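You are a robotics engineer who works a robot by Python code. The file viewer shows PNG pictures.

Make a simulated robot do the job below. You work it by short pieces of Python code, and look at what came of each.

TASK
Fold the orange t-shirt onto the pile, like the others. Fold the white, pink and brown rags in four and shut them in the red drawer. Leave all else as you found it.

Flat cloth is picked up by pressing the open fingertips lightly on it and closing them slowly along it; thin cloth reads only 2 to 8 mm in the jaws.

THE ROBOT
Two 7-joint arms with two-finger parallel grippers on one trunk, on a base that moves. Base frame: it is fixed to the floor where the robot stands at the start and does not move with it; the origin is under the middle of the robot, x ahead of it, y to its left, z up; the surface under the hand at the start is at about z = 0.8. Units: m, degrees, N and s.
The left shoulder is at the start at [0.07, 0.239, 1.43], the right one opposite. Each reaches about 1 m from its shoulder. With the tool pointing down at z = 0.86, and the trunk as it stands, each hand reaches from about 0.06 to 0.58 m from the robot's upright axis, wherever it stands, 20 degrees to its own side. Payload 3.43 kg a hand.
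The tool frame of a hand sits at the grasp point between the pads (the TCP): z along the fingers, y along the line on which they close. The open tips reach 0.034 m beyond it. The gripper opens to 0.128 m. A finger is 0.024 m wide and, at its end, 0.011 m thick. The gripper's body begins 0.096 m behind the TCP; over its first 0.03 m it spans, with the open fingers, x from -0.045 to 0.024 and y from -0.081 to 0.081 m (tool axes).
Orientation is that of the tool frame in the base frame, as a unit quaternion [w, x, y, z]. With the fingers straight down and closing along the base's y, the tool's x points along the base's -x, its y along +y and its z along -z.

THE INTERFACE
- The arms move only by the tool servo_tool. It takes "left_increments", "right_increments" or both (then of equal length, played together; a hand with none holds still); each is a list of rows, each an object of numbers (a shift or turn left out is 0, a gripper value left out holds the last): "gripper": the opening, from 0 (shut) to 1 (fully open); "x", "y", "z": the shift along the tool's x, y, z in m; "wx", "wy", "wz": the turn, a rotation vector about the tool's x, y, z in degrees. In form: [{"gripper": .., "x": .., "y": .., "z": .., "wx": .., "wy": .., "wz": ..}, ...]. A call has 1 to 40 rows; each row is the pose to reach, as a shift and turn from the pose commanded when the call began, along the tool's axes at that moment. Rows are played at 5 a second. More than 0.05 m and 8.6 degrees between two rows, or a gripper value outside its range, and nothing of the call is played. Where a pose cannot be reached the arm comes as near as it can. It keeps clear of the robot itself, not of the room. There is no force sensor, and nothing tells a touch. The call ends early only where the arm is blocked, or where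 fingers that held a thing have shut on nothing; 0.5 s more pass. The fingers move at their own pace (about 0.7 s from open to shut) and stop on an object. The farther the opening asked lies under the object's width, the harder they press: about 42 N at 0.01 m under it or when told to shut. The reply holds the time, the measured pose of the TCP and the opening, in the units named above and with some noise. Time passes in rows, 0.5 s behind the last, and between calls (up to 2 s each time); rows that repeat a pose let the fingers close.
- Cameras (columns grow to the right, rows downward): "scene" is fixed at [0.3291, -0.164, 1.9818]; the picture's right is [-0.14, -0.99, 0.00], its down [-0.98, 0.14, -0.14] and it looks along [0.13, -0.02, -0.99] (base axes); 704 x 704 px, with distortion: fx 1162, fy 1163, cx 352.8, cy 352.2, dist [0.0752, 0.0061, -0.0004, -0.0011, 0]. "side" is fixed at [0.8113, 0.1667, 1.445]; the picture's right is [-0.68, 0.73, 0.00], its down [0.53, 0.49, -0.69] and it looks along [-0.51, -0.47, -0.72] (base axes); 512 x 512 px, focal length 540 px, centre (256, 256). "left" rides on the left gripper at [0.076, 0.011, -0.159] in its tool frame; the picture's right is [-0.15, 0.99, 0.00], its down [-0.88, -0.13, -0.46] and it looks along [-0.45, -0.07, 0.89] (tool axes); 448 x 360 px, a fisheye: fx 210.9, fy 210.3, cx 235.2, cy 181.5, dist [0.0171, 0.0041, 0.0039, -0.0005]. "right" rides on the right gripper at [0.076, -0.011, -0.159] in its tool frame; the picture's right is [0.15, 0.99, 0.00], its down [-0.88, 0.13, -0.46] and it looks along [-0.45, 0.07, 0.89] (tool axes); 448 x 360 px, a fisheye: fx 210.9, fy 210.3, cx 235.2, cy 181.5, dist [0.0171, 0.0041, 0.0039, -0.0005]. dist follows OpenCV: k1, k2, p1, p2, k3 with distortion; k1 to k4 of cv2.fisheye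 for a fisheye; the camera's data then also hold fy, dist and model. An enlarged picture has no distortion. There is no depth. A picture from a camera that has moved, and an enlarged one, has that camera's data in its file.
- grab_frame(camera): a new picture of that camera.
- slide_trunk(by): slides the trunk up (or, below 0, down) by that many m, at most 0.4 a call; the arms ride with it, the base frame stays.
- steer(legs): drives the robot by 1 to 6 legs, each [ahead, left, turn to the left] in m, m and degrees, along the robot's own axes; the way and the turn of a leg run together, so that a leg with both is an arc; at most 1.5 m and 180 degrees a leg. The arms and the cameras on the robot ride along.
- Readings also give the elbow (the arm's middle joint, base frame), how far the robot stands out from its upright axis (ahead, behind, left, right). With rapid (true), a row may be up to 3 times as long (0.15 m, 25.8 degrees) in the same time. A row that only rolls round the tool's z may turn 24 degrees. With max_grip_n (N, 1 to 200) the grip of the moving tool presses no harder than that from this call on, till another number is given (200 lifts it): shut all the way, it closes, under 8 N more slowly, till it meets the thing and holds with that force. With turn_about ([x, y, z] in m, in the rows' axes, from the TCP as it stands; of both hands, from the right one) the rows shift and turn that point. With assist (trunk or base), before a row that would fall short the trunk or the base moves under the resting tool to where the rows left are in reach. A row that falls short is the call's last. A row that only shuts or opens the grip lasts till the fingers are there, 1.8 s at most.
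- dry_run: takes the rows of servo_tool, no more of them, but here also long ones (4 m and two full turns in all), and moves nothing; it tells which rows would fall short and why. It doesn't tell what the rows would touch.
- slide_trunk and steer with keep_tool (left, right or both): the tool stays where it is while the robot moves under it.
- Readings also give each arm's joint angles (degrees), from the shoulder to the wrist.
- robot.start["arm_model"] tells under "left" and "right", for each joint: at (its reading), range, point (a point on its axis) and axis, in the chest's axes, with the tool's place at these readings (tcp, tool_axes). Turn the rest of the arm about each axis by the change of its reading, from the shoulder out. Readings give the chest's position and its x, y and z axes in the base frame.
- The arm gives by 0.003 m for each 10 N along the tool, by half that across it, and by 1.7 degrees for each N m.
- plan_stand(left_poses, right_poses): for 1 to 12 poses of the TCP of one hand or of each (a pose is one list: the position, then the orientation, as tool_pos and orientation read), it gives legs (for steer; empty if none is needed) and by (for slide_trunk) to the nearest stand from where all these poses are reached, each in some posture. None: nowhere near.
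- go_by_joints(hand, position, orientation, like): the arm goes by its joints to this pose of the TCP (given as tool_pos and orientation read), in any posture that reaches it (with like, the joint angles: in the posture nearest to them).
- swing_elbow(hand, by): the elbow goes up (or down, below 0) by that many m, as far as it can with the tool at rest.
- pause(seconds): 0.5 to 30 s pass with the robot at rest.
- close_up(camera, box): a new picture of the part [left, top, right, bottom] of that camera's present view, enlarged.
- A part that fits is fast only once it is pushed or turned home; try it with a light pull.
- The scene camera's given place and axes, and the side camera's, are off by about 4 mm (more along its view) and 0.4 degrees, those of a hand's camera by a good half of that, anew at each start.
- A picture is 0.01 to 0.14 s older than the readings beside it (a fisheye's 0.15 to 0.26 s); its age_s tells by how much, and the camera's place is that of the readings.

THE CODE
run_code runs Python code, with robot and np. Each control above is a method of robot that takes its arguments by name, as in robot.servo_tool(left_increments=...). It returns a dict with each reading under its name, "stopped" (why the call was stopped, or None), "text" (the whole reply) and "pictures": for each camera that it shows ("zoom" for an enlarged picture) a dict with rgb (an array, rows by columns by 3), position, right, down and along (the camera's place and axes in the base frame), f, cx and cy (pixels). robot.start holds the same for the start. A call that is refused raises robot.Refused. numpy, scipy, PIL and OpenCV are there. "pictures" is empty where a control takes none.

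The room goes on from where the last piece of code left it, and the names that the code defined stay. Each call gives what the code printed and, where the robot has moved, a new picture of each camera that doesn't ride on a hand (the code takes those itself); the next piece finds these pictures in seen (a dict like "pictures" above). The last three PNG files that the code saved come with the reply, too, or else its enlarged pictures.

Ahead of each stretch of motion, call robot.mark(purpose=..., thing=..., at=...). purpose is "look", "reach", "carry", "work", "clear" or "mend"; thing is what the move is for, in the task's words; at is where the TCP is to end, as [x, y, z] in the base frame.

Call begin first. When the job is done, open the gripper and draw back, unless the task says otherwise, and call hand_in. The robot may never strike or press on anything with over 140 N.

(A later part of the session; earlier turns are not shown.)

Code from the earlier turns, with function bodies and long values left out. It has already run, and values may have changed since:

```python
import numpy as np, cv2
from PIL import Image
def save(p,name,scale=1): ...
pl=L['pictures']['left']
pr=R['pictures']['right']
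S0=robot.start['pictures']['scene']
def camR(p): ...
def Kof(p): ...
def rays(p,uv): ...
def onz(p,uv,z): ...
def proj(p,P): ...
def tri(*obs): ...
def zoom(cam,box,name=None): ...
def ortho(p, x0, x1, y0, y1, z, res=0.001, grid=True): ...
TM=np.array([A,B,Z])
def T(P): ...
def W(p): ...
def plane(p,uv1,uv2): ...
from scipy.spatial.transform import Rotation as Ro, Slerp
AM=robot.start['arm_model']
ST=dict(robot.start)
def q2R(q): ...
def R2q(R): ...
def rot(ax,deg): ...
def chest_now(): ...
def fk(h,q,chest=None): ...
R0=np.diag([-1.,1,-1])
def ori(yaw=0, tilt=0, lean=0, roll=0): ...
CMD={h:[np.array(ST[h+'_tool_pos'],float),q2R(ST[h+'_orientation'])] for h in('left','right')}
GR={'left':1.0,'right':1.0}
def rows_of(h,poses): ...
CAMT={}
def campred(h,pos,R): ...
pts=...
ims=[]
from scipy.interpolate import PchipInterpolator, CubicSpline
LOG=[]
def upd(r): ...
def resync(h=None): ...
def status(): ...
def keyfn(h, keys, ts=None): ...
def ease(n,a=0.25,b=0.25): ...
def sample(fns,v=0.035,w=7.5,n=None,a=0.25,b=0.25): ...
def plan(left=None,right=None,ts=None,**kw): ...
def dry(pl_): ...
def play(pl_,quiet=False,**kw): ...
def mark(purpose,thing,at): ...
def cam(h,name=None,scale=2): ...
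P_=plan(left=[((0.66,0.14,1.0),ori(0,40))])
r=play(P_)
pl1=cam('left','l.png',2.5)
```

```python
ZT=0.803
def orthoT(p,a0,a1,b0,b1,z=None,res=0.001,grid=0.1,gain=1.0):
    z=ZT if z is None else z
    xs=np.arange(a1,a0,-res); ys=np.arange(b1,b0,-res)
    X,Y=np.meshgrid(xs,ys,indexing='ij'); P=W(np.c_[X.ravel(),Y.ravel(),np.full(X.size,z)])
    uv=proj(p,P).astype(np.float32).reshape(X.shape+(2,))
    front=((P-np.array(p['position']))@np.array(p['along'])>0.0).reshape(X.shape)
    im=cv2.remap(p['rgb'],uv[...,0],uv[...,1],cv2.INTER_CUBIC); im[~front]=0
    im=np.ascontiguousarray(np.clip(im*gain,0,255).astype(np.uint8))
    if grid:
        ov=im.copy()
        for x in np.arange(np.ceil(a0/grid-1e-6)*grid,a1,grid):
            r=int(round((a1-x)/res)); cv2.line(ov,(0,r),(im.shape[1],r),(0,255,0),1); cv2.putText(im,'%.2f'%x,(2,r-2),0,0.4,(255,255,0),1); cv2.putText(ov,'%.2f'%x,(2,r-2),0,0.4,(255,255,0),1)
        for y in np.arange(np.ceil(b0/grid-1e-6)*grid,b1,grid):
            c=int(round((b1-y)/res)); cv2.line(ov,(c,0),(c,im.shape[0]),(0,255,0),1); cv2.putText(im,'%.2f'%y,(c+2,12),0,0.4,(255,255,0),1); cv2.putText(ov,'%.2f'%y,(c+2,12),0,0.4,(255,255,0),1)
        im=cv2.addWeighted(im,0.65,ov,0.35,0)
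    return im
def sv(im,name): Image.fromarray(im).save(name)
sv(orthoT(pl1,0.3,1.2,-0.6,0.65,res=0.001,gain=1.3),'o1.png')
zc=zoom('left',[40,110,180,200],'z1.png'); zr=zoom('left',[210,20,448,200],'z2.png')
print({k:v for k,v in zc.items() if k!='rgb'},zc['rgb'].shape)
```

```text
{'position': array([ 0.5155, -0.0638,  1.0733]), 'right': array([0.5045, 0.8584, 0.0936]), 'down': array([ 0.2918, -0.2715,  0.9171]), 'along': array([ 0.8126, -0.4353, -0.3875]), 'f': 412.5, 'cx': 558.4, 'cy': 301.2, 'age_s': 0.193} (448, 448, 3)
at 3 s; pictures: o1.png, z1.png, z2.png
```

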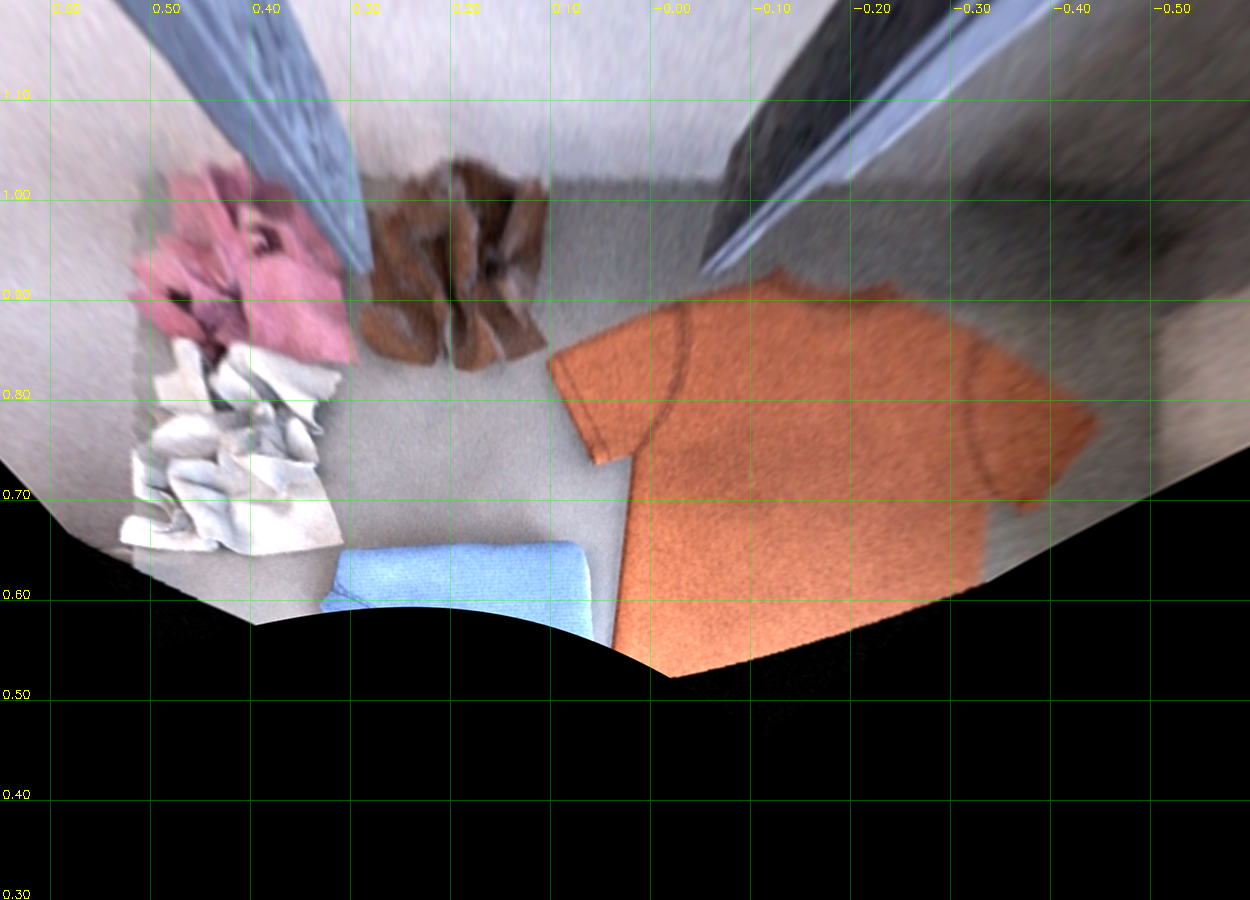

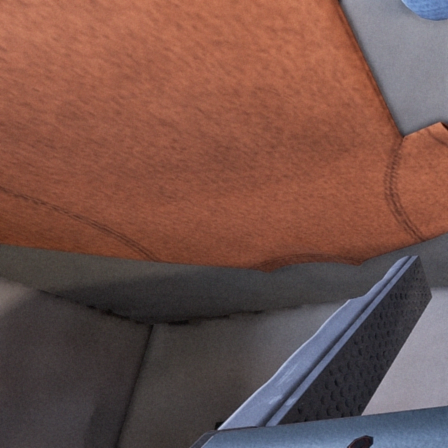

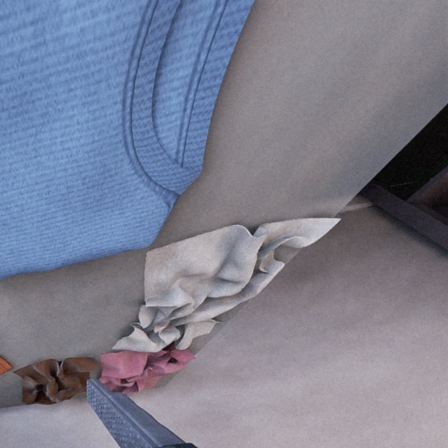

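```python
zs=[zoom('left',b) for b in ([0,220,100,320],[280,180,340,240],[130,80,230,180],[60,120,160,220])]
sv(np.vstack([np.hstack([z['rgb'] for z in zs[:2]]),np.hstack([z['rgb'] for z in zs[2:]])]),'z1.png')
zr=[zoom('left',b) for b in ([215,95,315,195],[295,85,395,185],[310,25,420,135],[370,0,448,78])]
sv(np.vstack([np.hstack([z['rgb'] for z in zr[:2]]),np.hstack([z['rgb'] for z in zr[2:]])]),'z2.png')
zs0=zs; zr0=zr
```

```text
at 3 s; pictures: z1.png, z2.png
```

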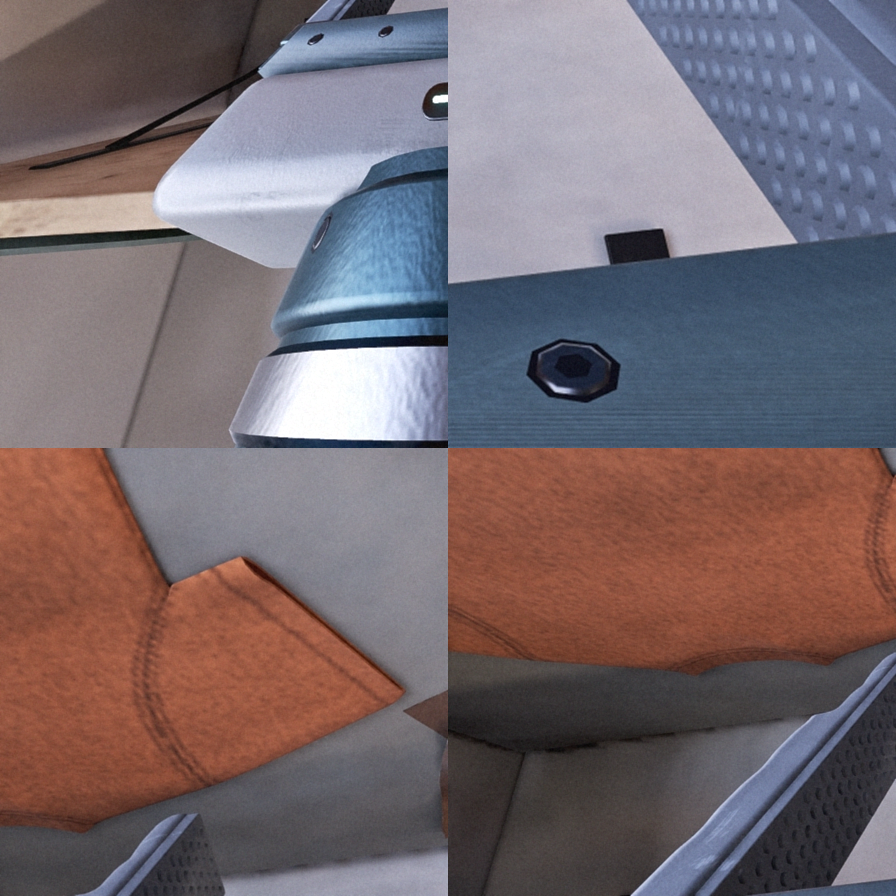

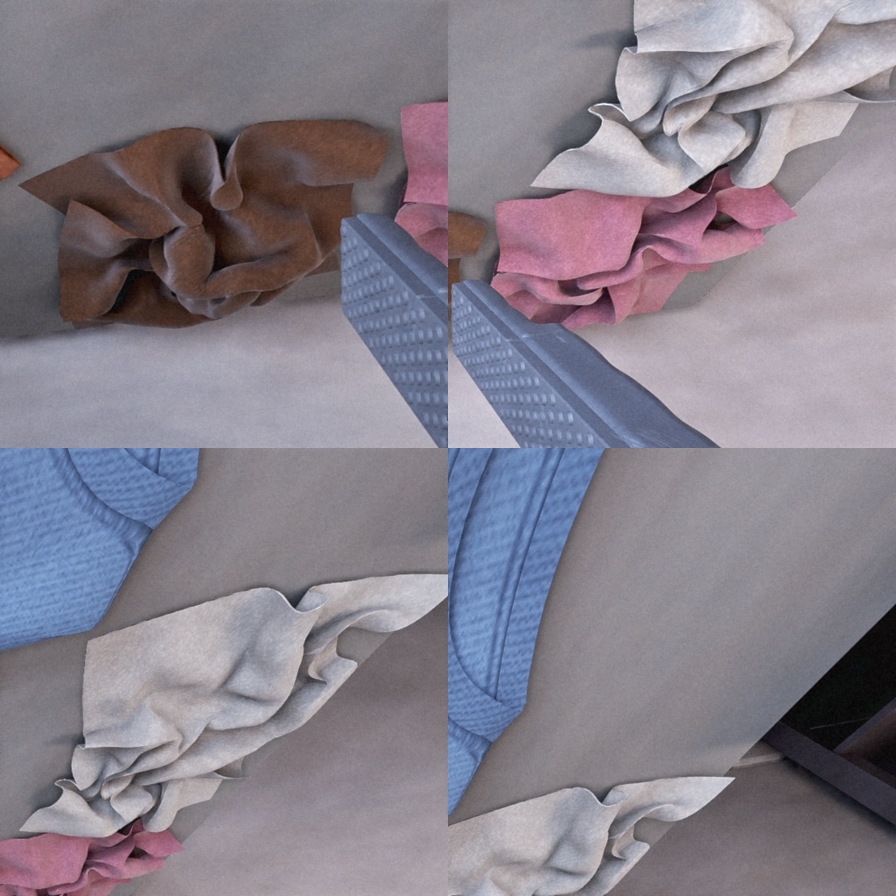

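```python
def ona(p,uv,a):
    r=T(rays(p,uv)); o=T(p['position']); t=(a-o[0])/r[:,0]; return o+r*t[:,None]
print('left bracket bottom',ona(zs0[1],[(157,235),(217,230)],1.02))
print('right bracket top',T(onz(zs0[0],[(30,169),(107,150),(212,124)],1.182)))
print('shelf front lower edge',T(onz(zs0[0],[(0,200),(153,196)],1.182)))
print('wall corner',ona(zs0[3],[(76,305),(60,400)],1.02), T(onz(zs0[3],[(76,305),(160,300),(330,272)],ZT)))
print('left sleeve',T(onz(zs0[2],[(170,137),(243,108),(404,243),(210,338),(87,384),(106,0)],ZT+0.003)))
print('collar',T(onz(zs0[3],[(381,217),(315,212),(246,228),(85,212)],ZT+0.003)))
print('right sleeve',T(onz(pl1,np.array([(38,345),(62,397),(57,342),(180,413)])/2.5,ZT+0.003)))
print('from right cam',T(onz(pr,np.array([(228,299),(155,338),(250,325),(435,58),(726,332)])/2,ZT+0.003)))
print('scene',T(onz(S0,[(319,398.5),(661,537),(423,138),(386,138)],ZT+0.003)))
S1=seen['scene']; D1=seen['side']
sv(orthoT(S1,0.3,1.0,-0.5,0.55),'o1.png'); sv(orthoT(D1,0.3,1.0,-0.55,0.5,z=0.843),'o2.png')
```

```text
left bracket bottom [[1.02   0.2783 0.9653]
 [1.02   0.3012 0.9661]]
right bracket top [[ 0.8935 -0.6691  1.182 ]
 [ 0.9675 -0.6664  1.182 ]
 [ 1.1264 -0.662   1.182 ]]
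shelf front lower edge [[ 0.7936 -0.4813  1.182 ]
 [ 0.779  -0.256   1.182 ]]
wall corner [[ 1.02   -0.5054  0.8055]
 [ 1.02   -0.4911  0.9054]] [[ 1.0249 -0.5116  0.803 ]
 [ 1.0395 -0.4315  0.803 ]
 [ 1.0278 -0.2349  0.803 ]]
left sleeve [[ 0.7434  0.0214  0.806 ]
 [ 0.7346  0.057   0.806 ]
 [ 0.8363  0.1059  0.806 ]
 [ 0.8989 -0.0266  0.806 ]
 [ 0.9319 -0.1242  0.806 ]
 [ 0.6797  0.0281  0.806 ]]
collar [[ 0.9317 -0.1249  0.806 ]
 [ 0.9096 -0.1694  0.806 ]
 [ 0.9191 -0.2378  0.806 ]
 [ 0.864  -0.3265  0.806 ]]
right sleeve [[ 0.6913 -0.374   0.806 ]
 [ 0.7726 -0.4483  0.806 ]
 [ 0.699  -0.3461  0.806 ]
 [ 0.8639 -0.3224  0.806 ]]
from right cam [[ 0.6939 -0.3784  0.806 ]
 [ 0.7846 -0.4503  0.806 ]
 [ 0.7068 -0.3477  0.806 ]
 [ 0.4227 -0.3117  0.806 ]
 [ 0.4628  0.0468  0.806 ]]
scene [[ 0.4677  0.0488  0.806 ]
 [ 0.4282 -0.3164  0.806 ]
 [ 0.7598  0.0198  0.806 ]
 [ 0.7493  0.057   0.806 ]]
at 3 s; pictures: o1.png, o2.png
```

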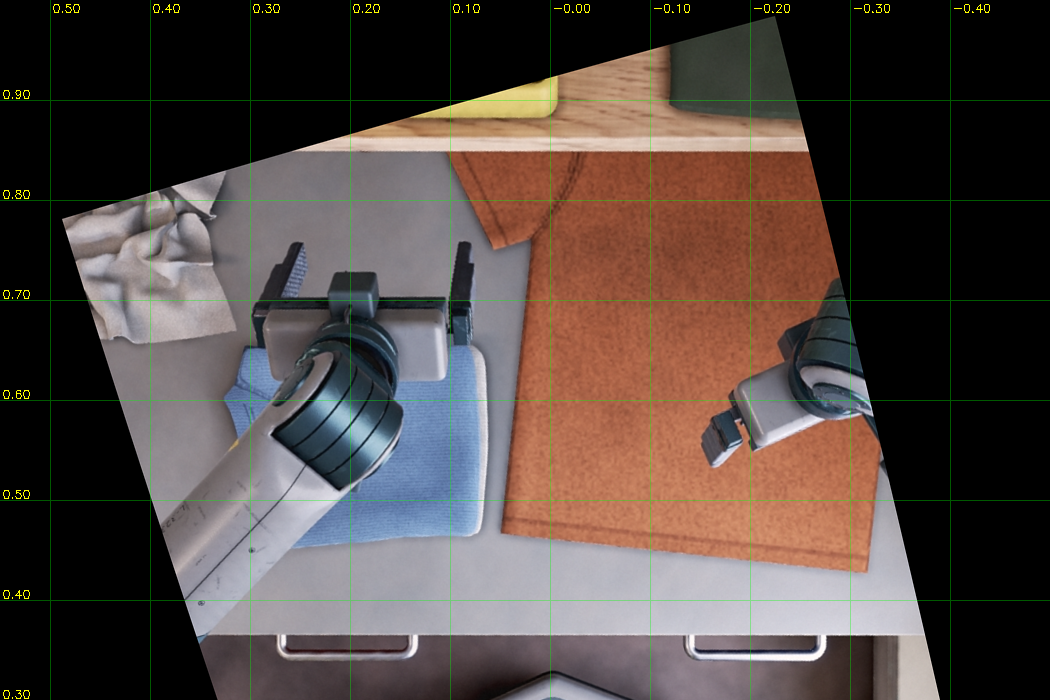

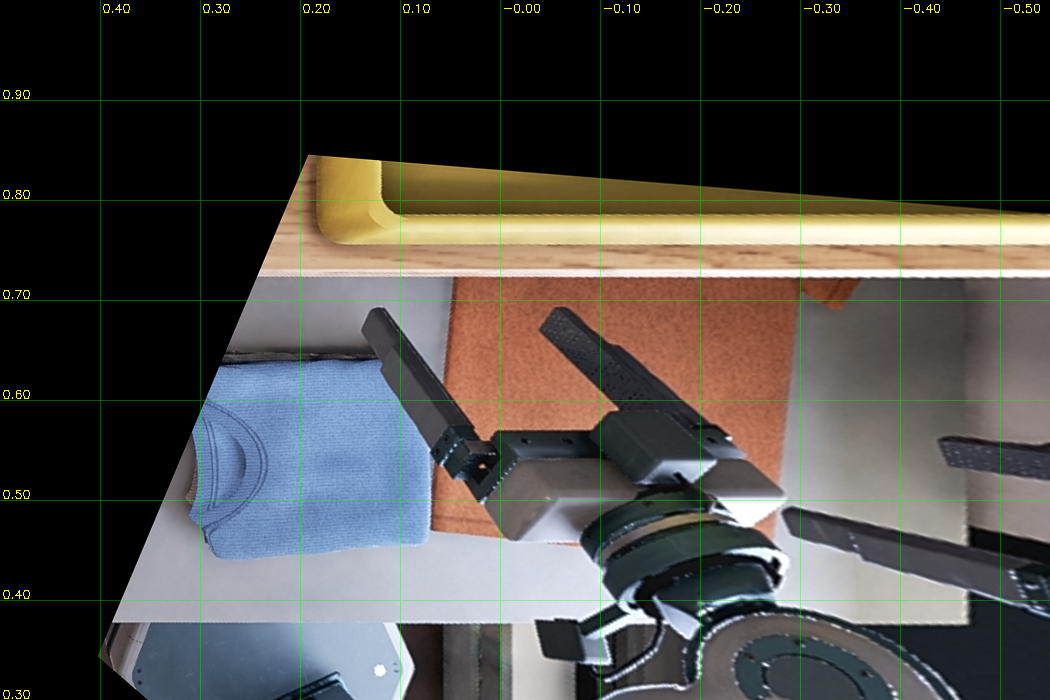

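```python
def rodr(a,t):
    x,y,z=a; c=np.cos(t); s=np.sin(t); C=1-c
    return np.array([[c+x*x*C,x*y*C-z*s,x*z*C+y*s],[y*x*C+z*s,c+y*y*C,y*z*C-x*s],[z*x*C-y*s,z*y*C+x*s,c+z*z*C]])
MD={h:dict(P=np.array(AM[h]['point']),A=np.array(AM[h]['axis'])/np.linalg.norm(AM[h]['axis'],axis=1)[:,None],at=np.array(AM[h]['at']),rng=np.array(AM[h]['range']),tcp=np.array(AM[h]['tcp'])+np.array([0.003,-0.002,-0.0025]),Rt=np.array(AM[h]['tool_axes']).T) for h in AM}
def fkj(h,q,chest):
    m=MD[h]; c,C=chest; R=C.copy(); t=c.copy(); pts=np.zeros((7,3)); ax=np.zeros((7,3))
    for i in range(7):
        p=m['P'][i]; pts[i]=R@p+t; ax[i]=R@m['A'][i]
        Ri=rodr(m['A'][i],np.radians(q[i]-m['at'][i])); t=R@(p-Ri@p)+t; R=R@Ri
    tcp=R@m['tcp']+t
    J=np.vstack([np.cross(ax,tcp-pts).T,ax.T])
    return tcp,R@m['Rt'],pts,J
def ikstep(h,q,p,R,chest,it=12):
    q=np.array(q,float); rng=MD[h]['rng']
    for k in range(it):
        t,Rt,pts,J=fkj(h,q,chest); e=np.r_[p-t,cv2.Rodrigues(R@Rt.T)[0].ravel()]
        if np.abs(e).max()<2e-4: break
        w=np.ones(7)
        for _ in range(3):
            Jw=J*w; dq=np.degrees(w*(Jw.T@np.linalg.solve(Jw@Jw.T+1e-4*np.eye(6),e))); mx=np.abs(dq).max()
            if mx>15: dq*=15/mx
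            bad=((q+dq<rng[:,0]+3)&(dq<0))|((q+dq>rng[:,1]-3)&(dq>0))
            if not (bad&(w>0)).any(): break
            w[bad]=0
        q=q+dq
    t,Rt,pts,J=fkj(h,q,chest); e=np.r_[p-t,cv2.Rodrigues(R@Rt.T)[0].ravel()]
    return q,pts,np.linalg.norm(e[:3])+0.2*np.linalg.norm(e[3:])
q=robot.start['left_joint angles']
for p,R,g in P_['left']: q,pts,e=ikstep('left',q,p,R,chest_now())
print(q,T(pts[3]),e); print(ST['left_joint angles'],T(ST['left_elbow']))
```

```text
[ 45.7625   3.0569 -68.6406  87.0313  14.7638 -73.2174  48.0404] [0.2574 0.3694 1.1399] 5.655991737378162e-07
[45.7, 3.2, -68.5, 87.9, 14.3, -73.5, 48.4] [0.2572 0.3703 1.139 ]
at 3 s; pictures: none, as the robot has not moved
```

```python
def chest_at(a,b,hd,z):
    Rz=TM.T@rot([0,0,1],hd); return W([a,b,0])+Rz@np.array([0.0025,-0.003,0])+[0,0,z], Rz@np.array(robot.start['chest axes']).T
GB=np.array([[x,y,z] for x in(-0.01,) for y in(-0.06,-0.03,0,0.03,0.06) for z in(-0.115,-0.15)])
def spheres(h,pts,p,R,g=0.4):
    S=[];sh,el,wr=pts[1],pts[3],pts[5]
    for s in np.linspace(0,1,8): S.append(np.r_[sh+(el-sh)*s,0.06])
    for s in np.linspace(0,1,8)[1:]: S.append(np.r_[el+(wr-el)*s,0.052])
    S.append(np.r_[p+R@[0,0,-0.185],0.042])
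    for g_ in GB: S.append(np.r_[p+R@g_,0.032])
    S.append(np.r_[p+R@[-0.03,0,-0.12],0.025])
    S.append(np.r_[p+R@[0.078,0.011 if h=='left' else -0.011,-0.165],0.022])
    S=np.array(S); S[:,:3]=T(S[:,:3]); return S
NAMES=['up']*8+['fore']*6+['wrist','flange']+['body']*10+['motor','cam']
BOX=dict(table=([0.36,-0.53,0],[1.05,0.52,0.803]),pile=([0.445,0.06,0.8],[0.65,0.315,0.846]),shelf=([0.695,-0.6,1.148],[1.1,0.6,1.33]),wall=([-2,-1,0],[2,-0.525,2.5]),back=([1.02,-1,0],[1.2,1,2.5]))
BR=[(np.array([1.02,b,0.98]),np.array([0.82,b,1.15])) for b in(0.29,-0.43)]
def clear(S):
    out={}
    for n,(lo,hi) in BOX.items():
        d=np.linalg.norm(np.maximum(np.maximum(np.array(lo)-S[:,:3],S[:,:3]-np.array(hi)),0),axis=1)-S[:,3]; i=d.argmin(); out[n]=(d[i],NAMES[i])
    best=(9,'')
    for p,q in BR:
        t=np.clip((S[:,:3]-p)@(q-p)/((q-p)@(q-p)),0,1); d=np.linalg.norm(S[:,:3]-p-t[:,None]*(q-p),axis=1)-S[:,3]-0.015; i=d.argmin()
        if d[i]<best[0]: best=(d[i],NAMES[i])
    out['brace']=best
    return out
def simulate(pl_,Q=None,chest=None,hold=None,verbose=True):
    chest=chest or chest_now(); Q={h:np.array((Q or {}).get(h,ST[h+'_joint angles']),float) for h in('left','right')}
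    n=len(next(iter(pl_.values()))); res={}
    def put(k,v,i,w=''):
        if k not in res or v<res[k][0]: res[k]=(round(float(v),3),i,w)
    for i in range(n):
        SS={}
        for h in('left','right'):
            if h in pl_:
                p,R,g=pl_[h][i]; Q[h],pts,e=ikstep(h,Q[h],p,R,chest); put(h+' ik',-e,i)
                m=np.minimum(Q[h]-MD[h]['rng'][:,0],MD[h]['rng'][:,1]-Q[h]); put(h+' lim',m.min(),i,'j%d'%(m.argmin()+1))
            else: p,R,pts,J=fkj(h,Q[h],chest)
            SS[h]=spheres(h,pts,p,R)
            if h in pl_:
                for k,(d,w) in clear(SS[h]).items(): put(h+' '+k,d,i,w)
                c=T(chest[0]); Sx=SS[h][5:]; put(h+' trunk',(np.linalg.norm(Sx[:,:2]-c[:2],axis=1)-Sx[:,3]-0.14).min(),i)
        D=np.linalg.norm(SS['left'][:,None,:3]-SS['right'][None,:,:3],axis=2)-SS['left'][:,None,3]-SS['right'][None,:,3]
        j,k=np.unravel_index(D.argmin(),D.shape); put('arms',D.min(),i,NAMES[j]+'/'+NAMES[k])
    if verbose:
        print('sim',n,'rows:',{k:v for k,v in res.items() if (k.endswith('ik') and v[0]<-0.001) or (k.endswith('lim') and v[0]<15) or (not k.endswith(('ik','lim')) and v[0]<0.05)})
        for h in pl_: print('  ',h,Q[h].round(0),'elbow',T(fkj(h,Q[h],chest)[2][3]))
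    return Q,res
SO=np.array([0.444,-0.133]); SY=-6.3
def sh(u,v,z=0):
    c,s=np.cos(np.radians(SY)),np.sin(np.radians(SY)); return np.array([SO[0]+u*c-v*s,SO[1]+u*s+v*c,ZT+z])
def tcp_of(tip,R):
    # TCP (table frame) for which the lowest edge of the finger ends is at tip
    xz=R[2,0]; return np.array(tip)-T(R@np.array([0.009*np.clip(-xz*6,-1,1),0,0.034]))
def K(tip,R,g=None): return (tcp_of(tip,R),R,g)
def seq_poses(keys,n=4):
    out=[]
    for k0,k1 in zip(keys[:-1],keys[1:]):
        sl=Slerp([0,1],Ro.from_matrix([k0[1],k1[1]]))
        for s in np.arange(1,n+1)/n: out.append((W(k0[0]*(1-s)+k1[0]*s),sl(s).as_matrix(),None))
    return out
def shirtkeys(tf=45,tn=30):
    L=[K(sh(.36,.245,.05),ori(-6,tf)),K(sh(.36,.245),ori(-6,tf)),K(sh(.36,.095,.09),ori(-6,tf+5)),K(sh(.36,-.05,.01),ori(-6,tf)),K(sh(.36,-.15,.06),ori(-20,tf)),K(sh(.36,-.245),ori(-30,tf)),K(sh(.36,-.095,.09),ori(-25,tf+5)),K(sh(.36,.05,.01),ori(-20,tf)),K(sh(.40,.06,.06),ori(-25,tf)),K(sh(.44,.07),ori(-30,tf)),K(sh(.33,.07,.1),ori(-30,tf+5)),K(sh(.22,.07,.15),ori(-30,35)),K(sh(.03,.07,.02),ori(-30,10))]
    R_=[K(sh(.02,.16,.05),ori(-6,tn)),K(sh(.02,.16),ori(-6,tn)),K(sh(.02,.095,.05),ori(-6,tn)),K(sh(.02,.03,.01),ori(-6,tn)),K(sh(.02,-.05,.06),ori(-6,tn)),K(sh(.02,-.16),ori(-6,tn)),K(sh(.02,-.095,.05),ori(-6,tn)),K(sh(.02,-.03,.01),ori(-6,tn)),K(sh(.25,-.07,.06),ori(10,tf)),K(sh(.44,-.07),ori(15,tf)),K(sh(.33,-.07,.1),ori(15,tf+5)),K(sh(.22,-.07,.15),ori(15,35)),K(sh(.03,-.07,.02),ori(15,10))]
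    return dict(left=seq_poses(L,3),right=seq_poses(R_,3))
SP=shirtkeys()
import time
def startq(h,pose,chest,seed):
    q=np.array(seed,float)
    for _ in range(4): q,pts,e=ikstep(h,q,pose[0],pose[1],chest)
    return q
t0=time.time()
for b in(0.0,0.06):
  for hd in(-10,-20):
    for z in(1.3,1.22):
      ch=chest_at(0.02,b,hd,z)
      Q={'left':startq('left',SP['left'][0],ch,ST['left_joint angles']),'right':startq('right',SP['right'][0],ch,[13,30,-31,110,30,-60,20])}
      print(b,hd,z,Q['left'].round(),Q['right'].round()); simulate(SP,Q,ch)
print(time.time()-t0)
```

```text
0.0 -10 1.3 [ 43.  29. -56.  89.  14. -67.  56.] [  12.   -9.  -56.  114.  -19. -108.   44.]
sim 36 rows: {'left ik': (-0.075, 14, ''), 'left lim': (5.072, 12, 'j2'), 'left pile': (0.027, 2, 'cam'), 'left shelf': (0.031, 23, 'fore'), 'right lim': (3.121, 5, 'j6'), 'right wall': (0.005, 35, 'up'), 'right trunk': (0.022, 0, ''), 'arms': (-0.029, 35, 'body/body')}
   left [ 68.  21. -99. 116.  54. -82.  79.] elbow [0.5231 0.2816 1.1409]
   right [  30.   28.  -50.  122.   38. -107.   38.] elbow [ 0.2255 -0.4596  0.9732]
0.0 -10 1.22 [ 47.  31. -53.  97.  19. -76.  54.] [   8.  -17.  -48.  119.  -28. -112.   29.]
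sim 36 rows: {'left ik': (-0.035, 14, ''), 'left lim': (3.484, 14, 'j2'), 'left pile': (0.027, 2, 'cam'), 'left shelf': (0.034, 23, 'fore'), 'right ik': (-0.053, 17, ''), 'right lim': (3.049, 7, 'j6'), 'right table': (0.033, 29, 'up'), 'right wall': (-0.03, 35, 'up'), 'right trunk': (-0.074, 6, ''), 'arms': (-0.029, 35, 'body/body')}
   left [ 78.  21. -99. 122.  64. -84.  83.] elbow [0.5453 0.2768 1.1315]
   right [  45.   32.  -57.  128.   53. -109.   51.] elbow [ 0.286  -0.4946  0.9644]
0.0 -20 1.3 [ 36.  42. -51.  98.  14. -68.  63.] [  12.  -13.  -61.  108.  -18. -105.   41.]
sim 36 rows: {'left lim': (9.593, 35, 'j6'), 'left pile': (0.027, 2, 'cam'), 'left shelf': (0.038, 23, 'wrist'), 'right lim': (3.668, 35, 'j6'), 'right trunk': (0.0, 0, ''), 'arms': (-0.029, 35, 'body/body')}
   left [  38.   28.  -64.  123.   40. -105.   64.] elbow [0.4625 0.2807 1.    ]
   right [  30.   14.  -48.  115.   32. -111.   25.] elbow [ 0.1869 -0.4034  0.9451]
0.0 -20 1.22 [ 41.  44. -48. 105.  20. -77.  60.] [   8.  -17.  -55.  112.  -24. -105.   30.]
sim 36 rows: {'left lim': (5.924, 35, 'j6'), 'left pile': (0.027, 2, 'cam'), 'left shelf': (0.038, 23, 'wrist'), 'right ik': (-0.057, 0, ''), 'right lim': (3.135, 7, 'j6'), 'right wall': (-0.014, 35, 'up'), 'right trunk': (-0.059, 6, ''), 'arms': (-0.029, 35, 'body/body')}
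   left [  51.   29.  -67.  129.   53. -109.   74.] elbow [0.5176 0.2678 0.983 ]
   right [  49.   21.  -63.  120.   52. -108.   45.] elbow [ 0.2581 -0.4787  0.9639]
0.06 -10 1.3 [ 44.  22. -57.  85.  11. -69.  58.] [  12.   -2.  -52.  121.  -15. -109.   42.]
sim 36 rows: {'left ik': (-0.16, 14, ''), 'left lim': (3.758, 15, 'j2'), 'left pile': (0.027, 2, 'cam'), 'left shelf': (0.029, 23, 'fore'), 'right lim': (3.349, 5, 'j6'), 'right wall': (0.042, 33, 'up'), 'arms': (-0.029, 35, 'body/body')}
   left [  72.   13. -103.  109.   57.  -79.   82.] elbow [0.5342 0.2754 1.1598]
   right [  24.   31.  -39.  122.   39. -107.   28.] elbow [ 0.1868 -0.4185  0.967 ]
0.06 -10 1.22 [ 49.  24. -55.  93.  15. -78.  55.] [  73.    8. -102.  127.   41. -102.  114.]
sim 36 rows: {'left ik': (-0.132, 14, ''), 'left lim': (3.145, 11, 'j2'), 'left pile': (0.027, 2, 'cam'), 'left shelf': (0.038, 23, 'wrist'), 'right ik': (-0.03, 17, ''), 'right lim': (3.849, 20, 'j4'), 'right wall': (-0.06, 12, 'up'), 'arms': (-0.029, 35, 'body/body')}
   left [ 69.  14. -88. 115.  60. -94.  79.] elbow [0.5301 0.2826 1.0683]
   right [  85.   45. -107.  128.   65.  -72.   63.] elbow [ 0.3128 -0.5211  1.18  ]
0.06 -20 1.3 [ 39.  35. -53.  94.  11. -72.  63.] [  14.   -7.  -57.  115.  -13. -106.   39.]
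sim 36 rows: {'left ik': (-0.033, 14, ''), 'left lim': (3.11, 14, 'j2'), 'left pile': (0.027, 2, 'cam'), 'left shelf': (0.034, 23, 'fore'), 'right lim': (6.182, 5, 'j6'), 'right trunk': (0.033, 0, ''), 'arms': (-0.029, 35, 'body/body')}
   left [ 57.  24. -86. 117.  49. -93.  79.] elbow [0.5349 0.2821 1.0817]
   right [  31.   22.  -47.  115.   38. -107.   23.] elbow [ 0.1708 -0.3965  0.9648]
0.06 -20 1.22 [ 43.  36. -50. 102.  16. -81.  60.] [   3.  -19.  -46.  119.  -27. -105.   17.]
sim 36 rows: {'left ik': (-0.032, 14, ''), 'left lim': (7.625, 14, 'j2'), 'left pile': (0.027, 2, 'cam'), 'left shelf': (0.025, 23, 'fore'), 'right ik': (-0.051, 11, ''), 'right lim': (3.285, 19, 'j6'), 'right wall': (0.017, 35, 'up'), 'right trunk': (-0.065, 0, ''), 'arms': (-0.029, 35, 'body/body')}
   left [ 78.  24. -98. 122.  64. -85.  91.] elbow [0.5861 0.2612 1.1323]
   right [  46.   27.  -55.  121.   52. -108.   37.] elbow [ 0.2214 -0.4483  0.9584]
1.2932000160217285
at 3 s; pictures: none, as the robot has not moved
```

```python
def swing_sim(h,q,by,chest):
    q=np.array(q,float); p,R,pts,J=fkj(h,q,chest); z0=pts[3,2]; tr=[]
    for k in range(400):
        _,_,pts,J=fkj(h,q,chest)
        if (pts[3,2]-z0-by)*np.sign(by)>=0: break
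        nv=np.linalg.svd(J)[2][-1]; dz=fkj(h,q+nv*0.5,chest)[2][3,2]-pts[3,2]
        q2,pts,e=ikstep(h,q+nv*1.0*np.sign(dz*by),p,R,chest)
        if (np.minimum(q2-MD[h]['rng'][:,0],MD[h]['rng'][:,1]-q2)<3).any(): break
        q=q2; tr.append(T(pts[3]))
    return q,np.array(tr)
def stand_sim(Q,s0,s1,poses=None,n=12,verbose=True):
    Q={h:np.array(Q[h],float) for h in Q}; c0=chest_at(*s0); poses=poses or {h:fkj(h,Q[h],c0)[:2] for h in Q}; tr={h:[] for h in Q}; mn={}
    for s in np.linspace(0,1,n+1)[1:]:
        ch=chest_at(*(np.array(s0)*(1-s)+np.array(s1)*s))
        for h in Q:
            Q[h],pts,e=ikstep(h,Q[h],*poses[h],ch); tr[h].append(np.r_[T(pts[3]),e])
            for k,(d,w) in clear(spheres(h,pts,*poses[h])).items():
                if d<mn.get(h+' '+k,(0.05,))[0]: mn[h+' '+k]=(round(d,3),w,round(s,2))
    if verbose:
        for h in Q: print('  ',h,Q[h].round(),'elb',tr[h][-1][:3],'min b %.3f'%min(t[1] for t in tr[h]),'err %.4f'%max(t[3] for t in tr[h]))
        print('  ',mn)
    return Q
def Qnow(): return {h:np.array(ST[h+'_joint angles'],float) for h in('left','right')}
def stand_now():
    x,y,hd=ST['robot x, y, heading']; a,b,_=T([x,y,0]); return (a,b,hd+24.1,ST['chest position'][2])
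SP=shirtkeys(45,12)
for by in(0,-0.08,-0.14):
    Q=Qnow()
    if by: Q['right'],tr=swing_sim('right',Q['right'],by,chest_now()); print('swing',by,Q['right'].round(),tr[-1],tr[:,1].min())
    s1=(0.015,0.0,-21,1.43); s2=(0.015,0.0,-21,1.32)
    Q=stand_sim(Q,stand_now(),s1); Q=stand_sim(Q,s1,s2)
    P_=plan(left=[(T(SP['left'][0][0]),SP['left'][0][1])],right=[(T(SP['right'][0][0]),SP['right'][0][1])])
    Q,_=simulate(P_,Q,chest_at(*s2)); simulate(SP,Q,chest_at(*s2))
```

```text
left [ 22.  53. -47. 124.  11. -84.  77.] elb [0.3956 0.4615 1.1808] min b 0.379 err 0.0000
   right [  48.   10.  -61.   91.   47. -106.   18.] elb [ 0.2817 -0.4075  1.1558] min b -0.493 err 0.0000
   {'right wall': (np.float64(-0.028), 'up', np.float64(0.08))}
   left [ 31.  55. -42. 134.  24. -97.  74.] elb [0.4296 0.462  1.108 ] min b 0.462 err 0.0000
   right [  59.   11.  -62.   97.   61. -112.   28.] elb [ 0.3212 -0.4344  1.1162] min b -0.434 err 0.0001
   {'right wall': (np.float64(0.031), 'up', np.float64(1.0))}
sim 10 rows: {'left lim': (11.83, 0, 'j4'), 'right lim': (3.529, 0, 'j6'), 'right wall': (0.036, 0, 'up')}
   left [ 34.  41. -49.  95.  12. -66.  63.] elbow [0.4514 0.3719 1.0515]
   right [  42.   -8.  -76.   96.   29. -106.   71.] elbow [ 0.2918 -0.263   1.0126]
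sim 36 rows: {'left lim': (8.769, 14, 'j2'), 'left pile': (0.027, 2, 'cam'), 'left shelf': (0.038, 23, 'wrist'), 'right ik': (-0.003, 26, ''), 'right lim': (6.037, 5, 'j6'), 'right wall': (-0.058, 14, 'up'), 'arms': (-0.029, 35, 'body/body')}
   left [  35.   29.  -63.  122.   38. -103.   62.] elbow [0.4508 0.2842 1.0118]
   right [ 57.  24. -87. 111.  51. -84.  50.] elbow [ 0.2577 -0.5079  1.1045]
swing -0.08 [   4.   49.  -11.  123.   52. -106.   33.] [ 0.3401 -0.4622  1.1509] -0.49914967843765656
   left [ 22.  53. -47. 124.  11. -84.  77.] elb [0.3956 0.4615 1.1808] min b 0.379 err 0.0000
   right [  44.    8.  -55.   91.   42. -109.   15.] elb [ 0.2735 -0.3892  1.1378] min b -0.455 err 0.0000
   {'right wall': (np.float64(0.01), 'up', np.float64(0.08))}
   left [ 31.  55. -42. 134.  24. -97.  74.] elb [0.4296 0.462  1.108 ] min b 0.462 err 0.0000
   right [  60.   12.  -63.   97.   61. -111.   28.] elb [ 0.3217 -0.4361  1.1186] min b -0.436 err 0.0001
   {'right wall': (np.float64(0.029), 'up', np.float64(1.0))}
sim 10 rows: {'left lim': (11.83, 0, 'j4'), 'right lim': (3.997, 0, 'j6'), 'right wall': (0.035, 0, 'up')}
   left [ 34.  41. -49.  95.  12. -66.  63.] elbow [0.4514 0.3719 1.0515]
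   right [  42.   -8.  -77.   96.   30. -106.   71.] elbow [ 0.2937 -0.2645  1.0145]
sim 36 rows: {'left lim': (8.769, 14, 'j2'), 'left pile': (0.027, 2, 'cam'), 'left shelf': (0.038, 23, 'wrist'), 'right ik': (-0.003, 26, ''), 'right lim': (6.361, 5, 'j6'), 'right wall': (-0.059, 14, 'up'), 'arms': (-0.029, 35, 'body/body')}
   left [  35.   29.  -63.  122.   38. -103.   62.] elbow [0.4508 0.2842 1.0118]
   right [ 58.  24. -88. 111.  51. -84.  51.] elbow [ 0.2594 -0.5087  1.1076]
swing -0.14 [   3.   44.   -6.  123.   48. -112.   28.] [ 0.3244 -0.438   1.1205] -0.49914967843765656
   left [ 22.  53. -47. 124.  11. -84.  77.] elb [0.3956 0.4615 1.1808] min b 0.379 err 0.0000
   right [  44.    8.  -55.   91.   42. -109.   15.] elb [ 0.2733 -0.3887  1.1373] min b -0.442 err 0.0000
   {'right wall': (np.float64(0.023), 'up', np.float64(0.17))}
   left [ 31.  55. -42. 134.  24. -97.  74.] elb [0.4296 0.462  1.108 ] min b 0.462 err 0.0000
   right [  60.   12.  -63.   97.   61. -111.   28.] elb [ 0.3216 -0.4358  1.1182] min b -0.436 err 0.0001
   {'right wall': (np.float64(0.029), 'up', np.float64(1.0))}
sim 10 rows: {'left lim': (11.83, 0, 'j4'), 'right lim': (3.91, 0, 'j6'), 'right wall': (0.035, 0, 'up')}
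   left [ 34.  41. -49.  95.  12. -66.  63.] elbow [0.4514 0.3719 1.0515]
   right [  42.   -8.  -77.   96.   30. -106.   71.] elbow [ 0.2934 -0.2642  1.0142]
sim 36 rows: {'left lim': (8.769, 14, 'j2'), 'left pile': (0.027, 2, 'cam'), 'left shelf': (0.038, 23, 'wrist'), 'right ik': (-0.003, 26, ''), 'right lim': (6.301, 5, 'j6'), 'right wall': (-0.059, 14, 'up'), 'arms': (-0.029, 35, 'body/body')}
   left [  35.   29.  -63.  122.   38. -103.   62.] elbow [0.4508 0.2842 1.0118]
   right [ 58.  24. -87. 111.  51. -84.  51.] elbow [ 0.2591 -0.5085  1.107 ]
at 3 s; pictures: none, as the robot has not moved
```

```python
for tn in(10,25):
  SP=shirtkeys(45,tn); SP={h:v[:21] for h,v in SP.items()}
  for b,hd,z in((0,-28,1.38),(0,-32,1.40),(0.03,-32,1.36),(0.0,-36,1.42)):
    print('=====',tn,b,hd,z)
    Q=Qnow(); s1=(0.015,b,hd,1.43); s2=(0.015,b,hd,z)
    Q=stand_sim(Q,stand_now(),s1); Q=stand_sim(Q,s1,s2,verbose=False)
    P_=plan(left=[(T(SP['left'][0][0]),SP['left'][0][1])],right=[(T(SP['right'][0][0]),SP['right'][0][1])])
    Q,_=simulate(P_,Q,chest_at(*s2),verbose=False); simulate(SP,Q,chest_at(*s2))
```

```text
===== 10 0 -28 1.38
   left [ 14.  62. -44. 128.  11. -82.  85.] elb [0.4262 0.4681 1.2199] min b 0.381 err 0.0000
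   right [  50.    2.  -64.   84.   46. -104.   15.] elb [ 0.2668 -0.3905  1.1654] min b -0.492 err 0.0000
   {'right wall': (np.float64(-0.027), 'up', np.float64(0.08))}
sim 21 rows: {'left pile': (0.027, 2, 'cam'), 'right lim': (8.168, 0, 'j2'), 'right wall': (0.001, 14, 'up'), 'arms': (-0.002, 8, 'fore/body')}
   left [ 34.  30. -55.  82.   6. -56.  62.] elbow [0.4821 0.2404 1.0738]
   right [ 33.   7. -68.  99.  27. -97.  49.] elbow [ 0.1686 -0.3787  1.0287]
===== 10 0 -32 1.4
   left [  8.  67. -42. 130.  11. -81.  91.] elb [0.4475 0.4678 1.2496] min b 0.381 err 0.0000
   right [  51.   -2.  -66.   80.   46. -103.   12.] elb [ 0.2585 -0.3799  1.1719] min b -0.491 err 0.0001
   {'right wall': (np.float64(-0.026), 'up', np.float64(0.08))}
sim 21 rows: {'left pile': (0.027, 2, 'cam'), 'right lim': (5.29, 0, 'j2'), 'right wall': (0.016, 14, 'up'), 'right trunk': (0.046, 2, ''), 'arms': (0.006, 8, 'fore/body')}
   left [ 31.  34. -54.  82.   4. -54.  66.] elbow [0.4902 0.2398 1.0925]
   right [ 33.   4. -70.  93.  26. -94.  46.] elbow [ 0.155  -0.3663  1.0475]
===== 10 0.03 -32 1.36
   left [ 12.  62. -43. 129.  10. -85.  89.] elb [0.4525 0.4731 1.2198] min b 0.382 err 0.0000
   right [  51.    0.  -65.   80.   47. -103.   10.] elb [ 0.2511 -0.3682  1.1737] min b -0.490 err 0.0001
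   {'right wall': (np.float64(-0.025), 'up', np.float64(0.08))}
sim 21 rows: {'left pile': (0.027, 2, 'cam'), 'right lim': (8.121, 0, 'j2'), 'right wall': (0.024, 14, 'up'), 'arms': (0.004, 8, 'fore/body')}
   left [ 34.  32. -53.  85.   6. -60.  64.] elbow [0.5016 0.252  1.06  ]
   right [ 36.   6. -67.  99.  29. -98.  45.] elbow [ 0.1567 -0.3614  1.0186]
===== 10 0.0 -36 1.42
   left [  2.  73. -40. 132.  10. -79.  99.] elb [0.4727 0.4619 1.2852] min b 0.382 err 0.0000
   right [  52.   -7.  -68.   76.   46. -102.   10.] elb [ 0.2504 -0.3686  1.1792] min b -0.490 err 0.0001
   {'right wall': (np.float64(-0.025), 'up', np.float64(0.08))}
sim 21 rows: {'left pile': (0.027, 2, 'cam'), 'right lim': (3.012, 2, 'j2'), 'right wall': (-0.006, 14, 'up'), 'arms': (0.014, 8, 'fore/body')}
   left [ 28.  37. -53.  82.   2. -52.  70.] elbow [0.499  0.2374 1.1131]
   right [ 42.   2. -84.  88.  34. -85.  53.] elbow [ 0.1733 -0.3893  1.1031]
===== 25 0 -28 1.38
   left [ 14.  62. -44. 128.  11. -82.  85.] elb [0.4262 0.4681 1.2199] min b 0.381 err 0.0000
   right [  50.    2.  -64.   84.   46. -104.   15.] elb [ 0.2668 -0.3905  1.1654] min b -0.492 err 0.0000
   {'right wall': (np.float64(-0.027), 'up', np.float64(0.08))}
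sim 21 rows: {'left pile': (0.027, 2, 'cam'), 'right lim': (12.451, 0, 'j2'), 'right wall': (-0.025, 14, 'up'), 'arms': (0.041, 8, 'fore/body')}
   left [ 34.  30. -55.  82.   6. -56.  62.] elbow [0.4821 0.2404 1.0738]
   right [ 30.  12. -74. 107.  12. -88.  55.] elbow [ 0.1277 -0.4006  1.0164]
===== 25 0 -32 1.4
   left [  8.  67. -42. 130.  11. -81.  91.] elb [0.4475 0.4678 1.2496] min b 0.381 err 0.0000
   right [  51.   -2.  -66.   80.   46. -103.   12.] elb [ 0.2585 -0.3799  1.1719] min b -0.491 err 0.0001
   {'right wall': (np.float64(-0.026), 'up', np.float64(0.08))}
sim 21 rows: {'left pile': (0.027, 2, 'cam'), 'right lim': (10.139, 0, 'j2'), 'right wall': (-0.009, 14, 'up'), 'right trunk': (0.045, 2, '')}
   left [ 31.  34. -54.  82.   4. -54.  66.] elbow [0.4902 0.2398 1.0925]
   right [ 30.   9. -76. 102.  12. -85.  53.] elbow [ 0.1113 -0.3875  1.0329]
===== 25 0.03 -32 1.36
   left [ 12.  62. -43. 129.  10. -85.  89.] elb [0.4525 0.4731 1.2198] min b 0.382 err 0.0000
   right [  51.    0.  -65.   80.   47. -103.   10.] elb [ 0.2511 -0.3682  1.1737] min b -0.490 err 0.0001
   {'right wall': (np.float64(-0.025), 'up', np.float64(0.08))}
sim 21 rows: {'left pile': (0.027, 2, 'cam'), 'right lim': (12.765, 0, 'j2'), 'right wall': (-0.001, 14, 'up')}
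   left [ 34.  32. -53.  85.   6. -60.  64.] elbow [0.5016 0.252  1.06  ]
   right [ 32.  12. -73. 108.  15. -89.  51.] elbow [ 0.1122 -0.3831  1.0047]
===== 25 0.0 -36 1.42
   left [  2.  73. -40. 132.  10. -79.  99.] elb [0.4727 0.4619 1.2852] min b 0.382 err 0.0000
   right [  52.   -7.  -68.   76.   46. -102.   10.] elb [ 0.2504 -0.3686  1.1792] min b -0.490 err 0.0001
   {'right wall': (np.float64(-0.025), 'up', np.float64(0.08))}
sim 21 rows: {'left pile': (0.027, 2, 'cam'), 'right lim': (7.813, 0, 'j2'), 'right wall': (0.008, 14, 'up'), 'right trunk': (0.03, 2, '')}
   left [ 28.  37. -53.  82.   2. -52.  70.] elbow [0.499  0.2374 1.1131]
   right [ 30.   6. -78.  97.  11. -81.  50.] elbow [ 0.0969 -0.3735  1.0504]
at 3 s; pictures: none, as the robot has not moved
```

```python
def elbtrace(pl_,h,Q,ch):
    q=np.array(Q[h],float); tr=[]
    for p,R,g in pl_[h]: q,pts,e=ikstep(h,q,p,R,ch); tr.append(T(pts[3]))
    return np.array(tr)
SP=shirtkeys(45,20); SP={h:v[:21] for h,v in SP.items()}
P1=plan(left=[K(sh(.33,.23,.11),ori(-6,45))],right=[K(sh(.04,.11,.12),ori(-6,20))])
print(elbtrace(P1,'right',Qnow(),chest_now()))
Q1,_=simulate(P1)
for b,hd,z in((0.03,-32,1.38),(0.05,-35,1.36),(0.07,-38,1.36)):
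    print('=====',b,hd,z)
    s1=(0.015,b,hd,1.43); s2=(0.015,b,hd,z)
    Q=stand_sim(Q1,stand_now(),s1); Q=stand_sim(Q,s1,s2)
    Q,_=simulate(SP,Q,chest_at(*s2))
```

```text
[[ 0.3828 -0.4927  1.2216]
 [ 0.3821 -0.4733  1.1954]
 [ 0.3804 -0.4486  1.1671]
 [ 0.3772 -0.4193  1.1389]
 [ 0.3722 -0.3865  1.1125]
 [ 0.3655 -0.3521  1.0896]
 [ 0.3619 -0.3363  1.0805]]
sim 7 rows: {'left lim': (6.009, 6, 'j2'), 'left shelf': (0.041, 6, 'wrist'), 'right lim': (4.221, 6, 'j6'), 'right wall': (-0.028, 0, 'up'), 'arms': (0.033, 6, 'fore/body')}
   left [ 51. -17. -70.  42.  15. -42.  40.] elbow [0.3195 0.2361 1.1873]
   right [  16.   33.  -46.  130.   16. -111.   83.] elbow [ 0.3619 -0.3363  1.0805]
===== 0.03 -32 1.38
   left [ 24.  50. -48. 103.   7. -68.  77.] elb [0.4813 0.3872 1.1677] min b 0.260 err 0.0002
   right [ 35.  -7. -75.  97.  17. -99.  55.] elb [ 0.2014 -0.2688  1.0905] min b -0.333 err 0.0000
   {'left shelf': (np.float64(0.041), 'wrist', np.float64(0.08))}
   left [ 26.  52. -46. 108.  11. -74.  75.] elb [0.4927 0.3959 1.1373] min b 0.388 err 0.0000
   right [  38.   -9.  -73.  101.   19. -106.   56.] elb [ 0.219  -0.267   1.0541] min b -0.269 err 0.0000
   {'left shelf': (np.float64(0.041), 'wrist', np.float64(0.08))}
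sim 21 rows: {'left lim': (14.693, 14, 'j2'), 'left pile': (0.027, 2, 'cam'), 'right lim': (11.865, 0, 'j2'), 'right wall': (0.005, 14, 'up'), 'arms': (0.036, 8, 'fore/body')}
   left [ 34.  32. -55.  82.   5. -57.  65.] elbow [0.4995 0.2478 1.0771]
   right [ 33.  11. -73. 103.  20. -89.  50.] elbow [ 0.1254 -0.3796  1.0295]
===== 0.05 -35 1.36
   left [ 22.  51. -47. 103.   6. -70.  79.] elb [0.4956 0.3923 1.1704] min b 0.261 err 0.0002
   right [ 36.  -7. -75.  96.  18. -98.  53.] elb [ 0.189  -0.259   1.0932] min b -0.333 err 0.0000
   {'left shelf': (np.float64(0.041), 'wrist', np.float64(0.08))}
   left [ 26.  54. -44. 111.  12. -77.  77.] elb [0.5118 0.403  1.1282] min b 0.393 err 0.0001
   right [  39.  -10.  -72.  102.   21. -107.   54.] elb [ 0.214  -0.2573  1.0434] min b -0.259 err 0.0000
   {'left shelf': (np.float64(0.041), 'wrist', np.float64(0.08))}
sim 21 rows: {'left pile': (0.027, 2, 'cam'), 'right lim': (11.53, 0, 'j2'), 'right wall': (0.022, 14, 'up'), 'arms': (0.041, 8, 'fore/body')}
   left [ 34.  34. -54.  85.   6. -61.  67.] elbow [0.5151 0.2567 1.0641]
   right [ 35.  10. -72. 104.  23. -90.  47.] elbow [ 0.1166 -0.3667  1.017 ]
===== 0.07 -38 1.36
   left [ 21.  52. -46. 104.   6. -71.  81.] elb [0.5097 0.3965 1.1735] min b 0.262 err 0.0002
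   right [ 36.  -8. -76.  96.  19. -97.  51.] elb [ 0.1765 -0.2483  1.0964] min b -0.332 err 0.0000
   {'left shelf': (np.float64(0.041), 'wrist', np.float64(0.08))}
   left [ 24.  56. -43. 112.  12. -78.  79.] elb [0.5262 0.4068 1.1317] min b 0.398 err 0.0001
   right [  40.  -10.  -72.  102.   23. -106.   51.] elb [ 0.2012 -0.2483  1.0468] min b -0.249 err 0.0000
   {'left shelf': (np.float64(0.041), 'wrist', np.float64(0.08))}
sim 21 rows: {'left pile': (0.027, 2, 'cam'), 'right lim': (11.522, 0, 'j2'), 'right wall': (0.043, 14, 'up'), 'arms': (0.045, 8, 'fore/body')}
   left [ 33.  35. -53.  86.   6. -62.  68.] elbow [0.5254 0.26   1.0655]
   right [ 36.   9. -72. 102.  24. -89.  44.] elbow [ 0.1037 -0.3512  1.0215]
at 3 s; pictures: none, as the robot has not moved
```

```python
P1=plan(left=[K(sh(.32,.23,.11),ori(-6,45),0.36)],right=[K(sh(.04,.11,.12),ori(-6,20),0.36)],v=0.03)
dry(P1)
mark('reach','orange t-shirt',T(P1['left'][-1][0]))
r=play(P1)
pl2=cam('left'); pr2=cam('right'); sv(np.hstack([pl2['rgb'],pr2['rgb']]),'a.png')
```

```text
8 rows: every row is in reach
t 5.5 stopped None robot [0.0018 0.0008] 24.0 chest z 1.4305
  left tcp [0.769  0.0632 0.9447] cmd [0.7697 0.0623 0.9434] rerr 0.3 w 0.0459 elb [0.3119 0.248  1.176 ] [49.4, -15.0, -69.4, 47.7, 13.3, -45.8, 40.6]
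  right tcp [ 0.4917 -0.0278  0.9587] cmd [ 0.4927 -0.0277  0.958 ] rerr 0.3 w 0.0459 elb [ 0.3588 -0.3368  1.079 ] [15.2, 33.1, -45.1, 130.4, 15.6, -111.2, 82.5]
at 5 s; pictures: scene, side, a.png
```

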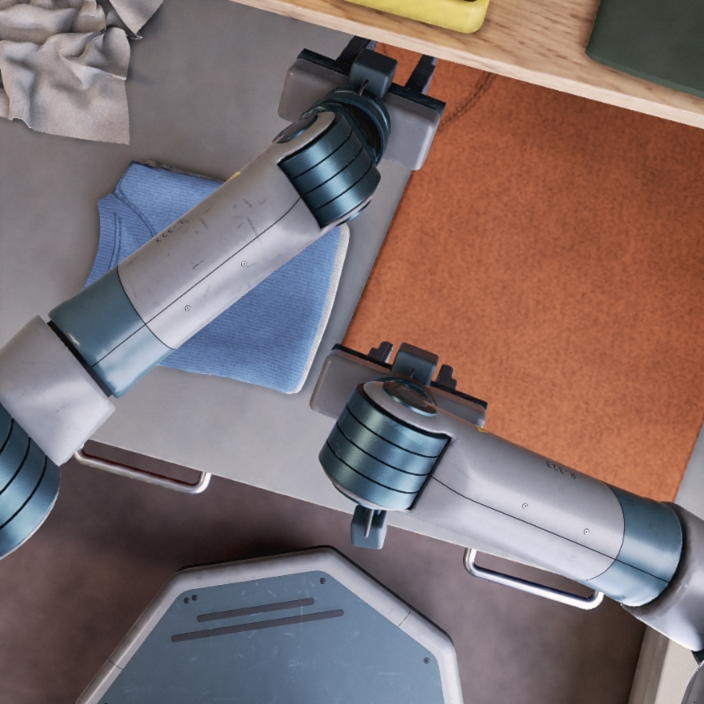

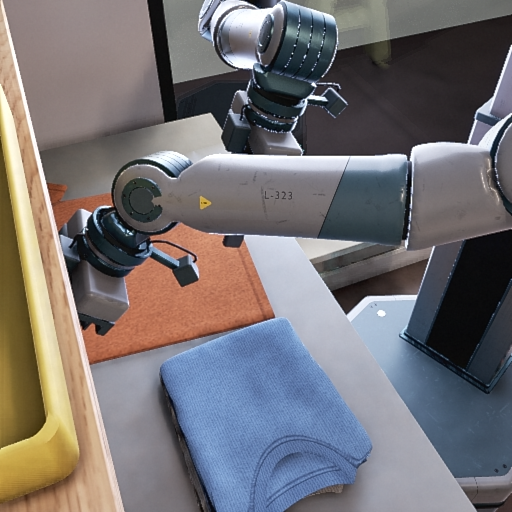

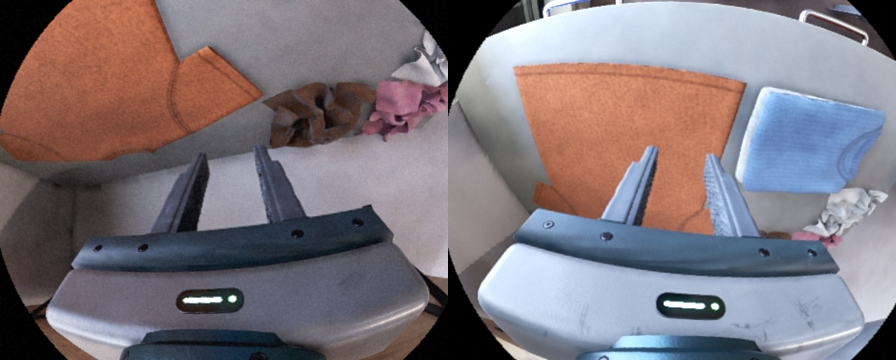

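```python
za=zoom('left',[165,25,275,135]); zb=zoom('right',[255,50,335,130]); zc=zoom('right',[40,40,110,110]); zd=zoom('left',[60,100,200,200])
sv(np.vstack([np.hstack([za['rgb'],zb['rgb']]),np.hstack([zc['rgb'],zd['rgb']])]),'z1.png')
ze=zoom('scene',[270,340,390,460],'z2.png'); zf=zoom('side',[150,270,300,420],'z3.png')
```

```text
at 5 s; pictures: z1.png, z2.png, z3.png
```

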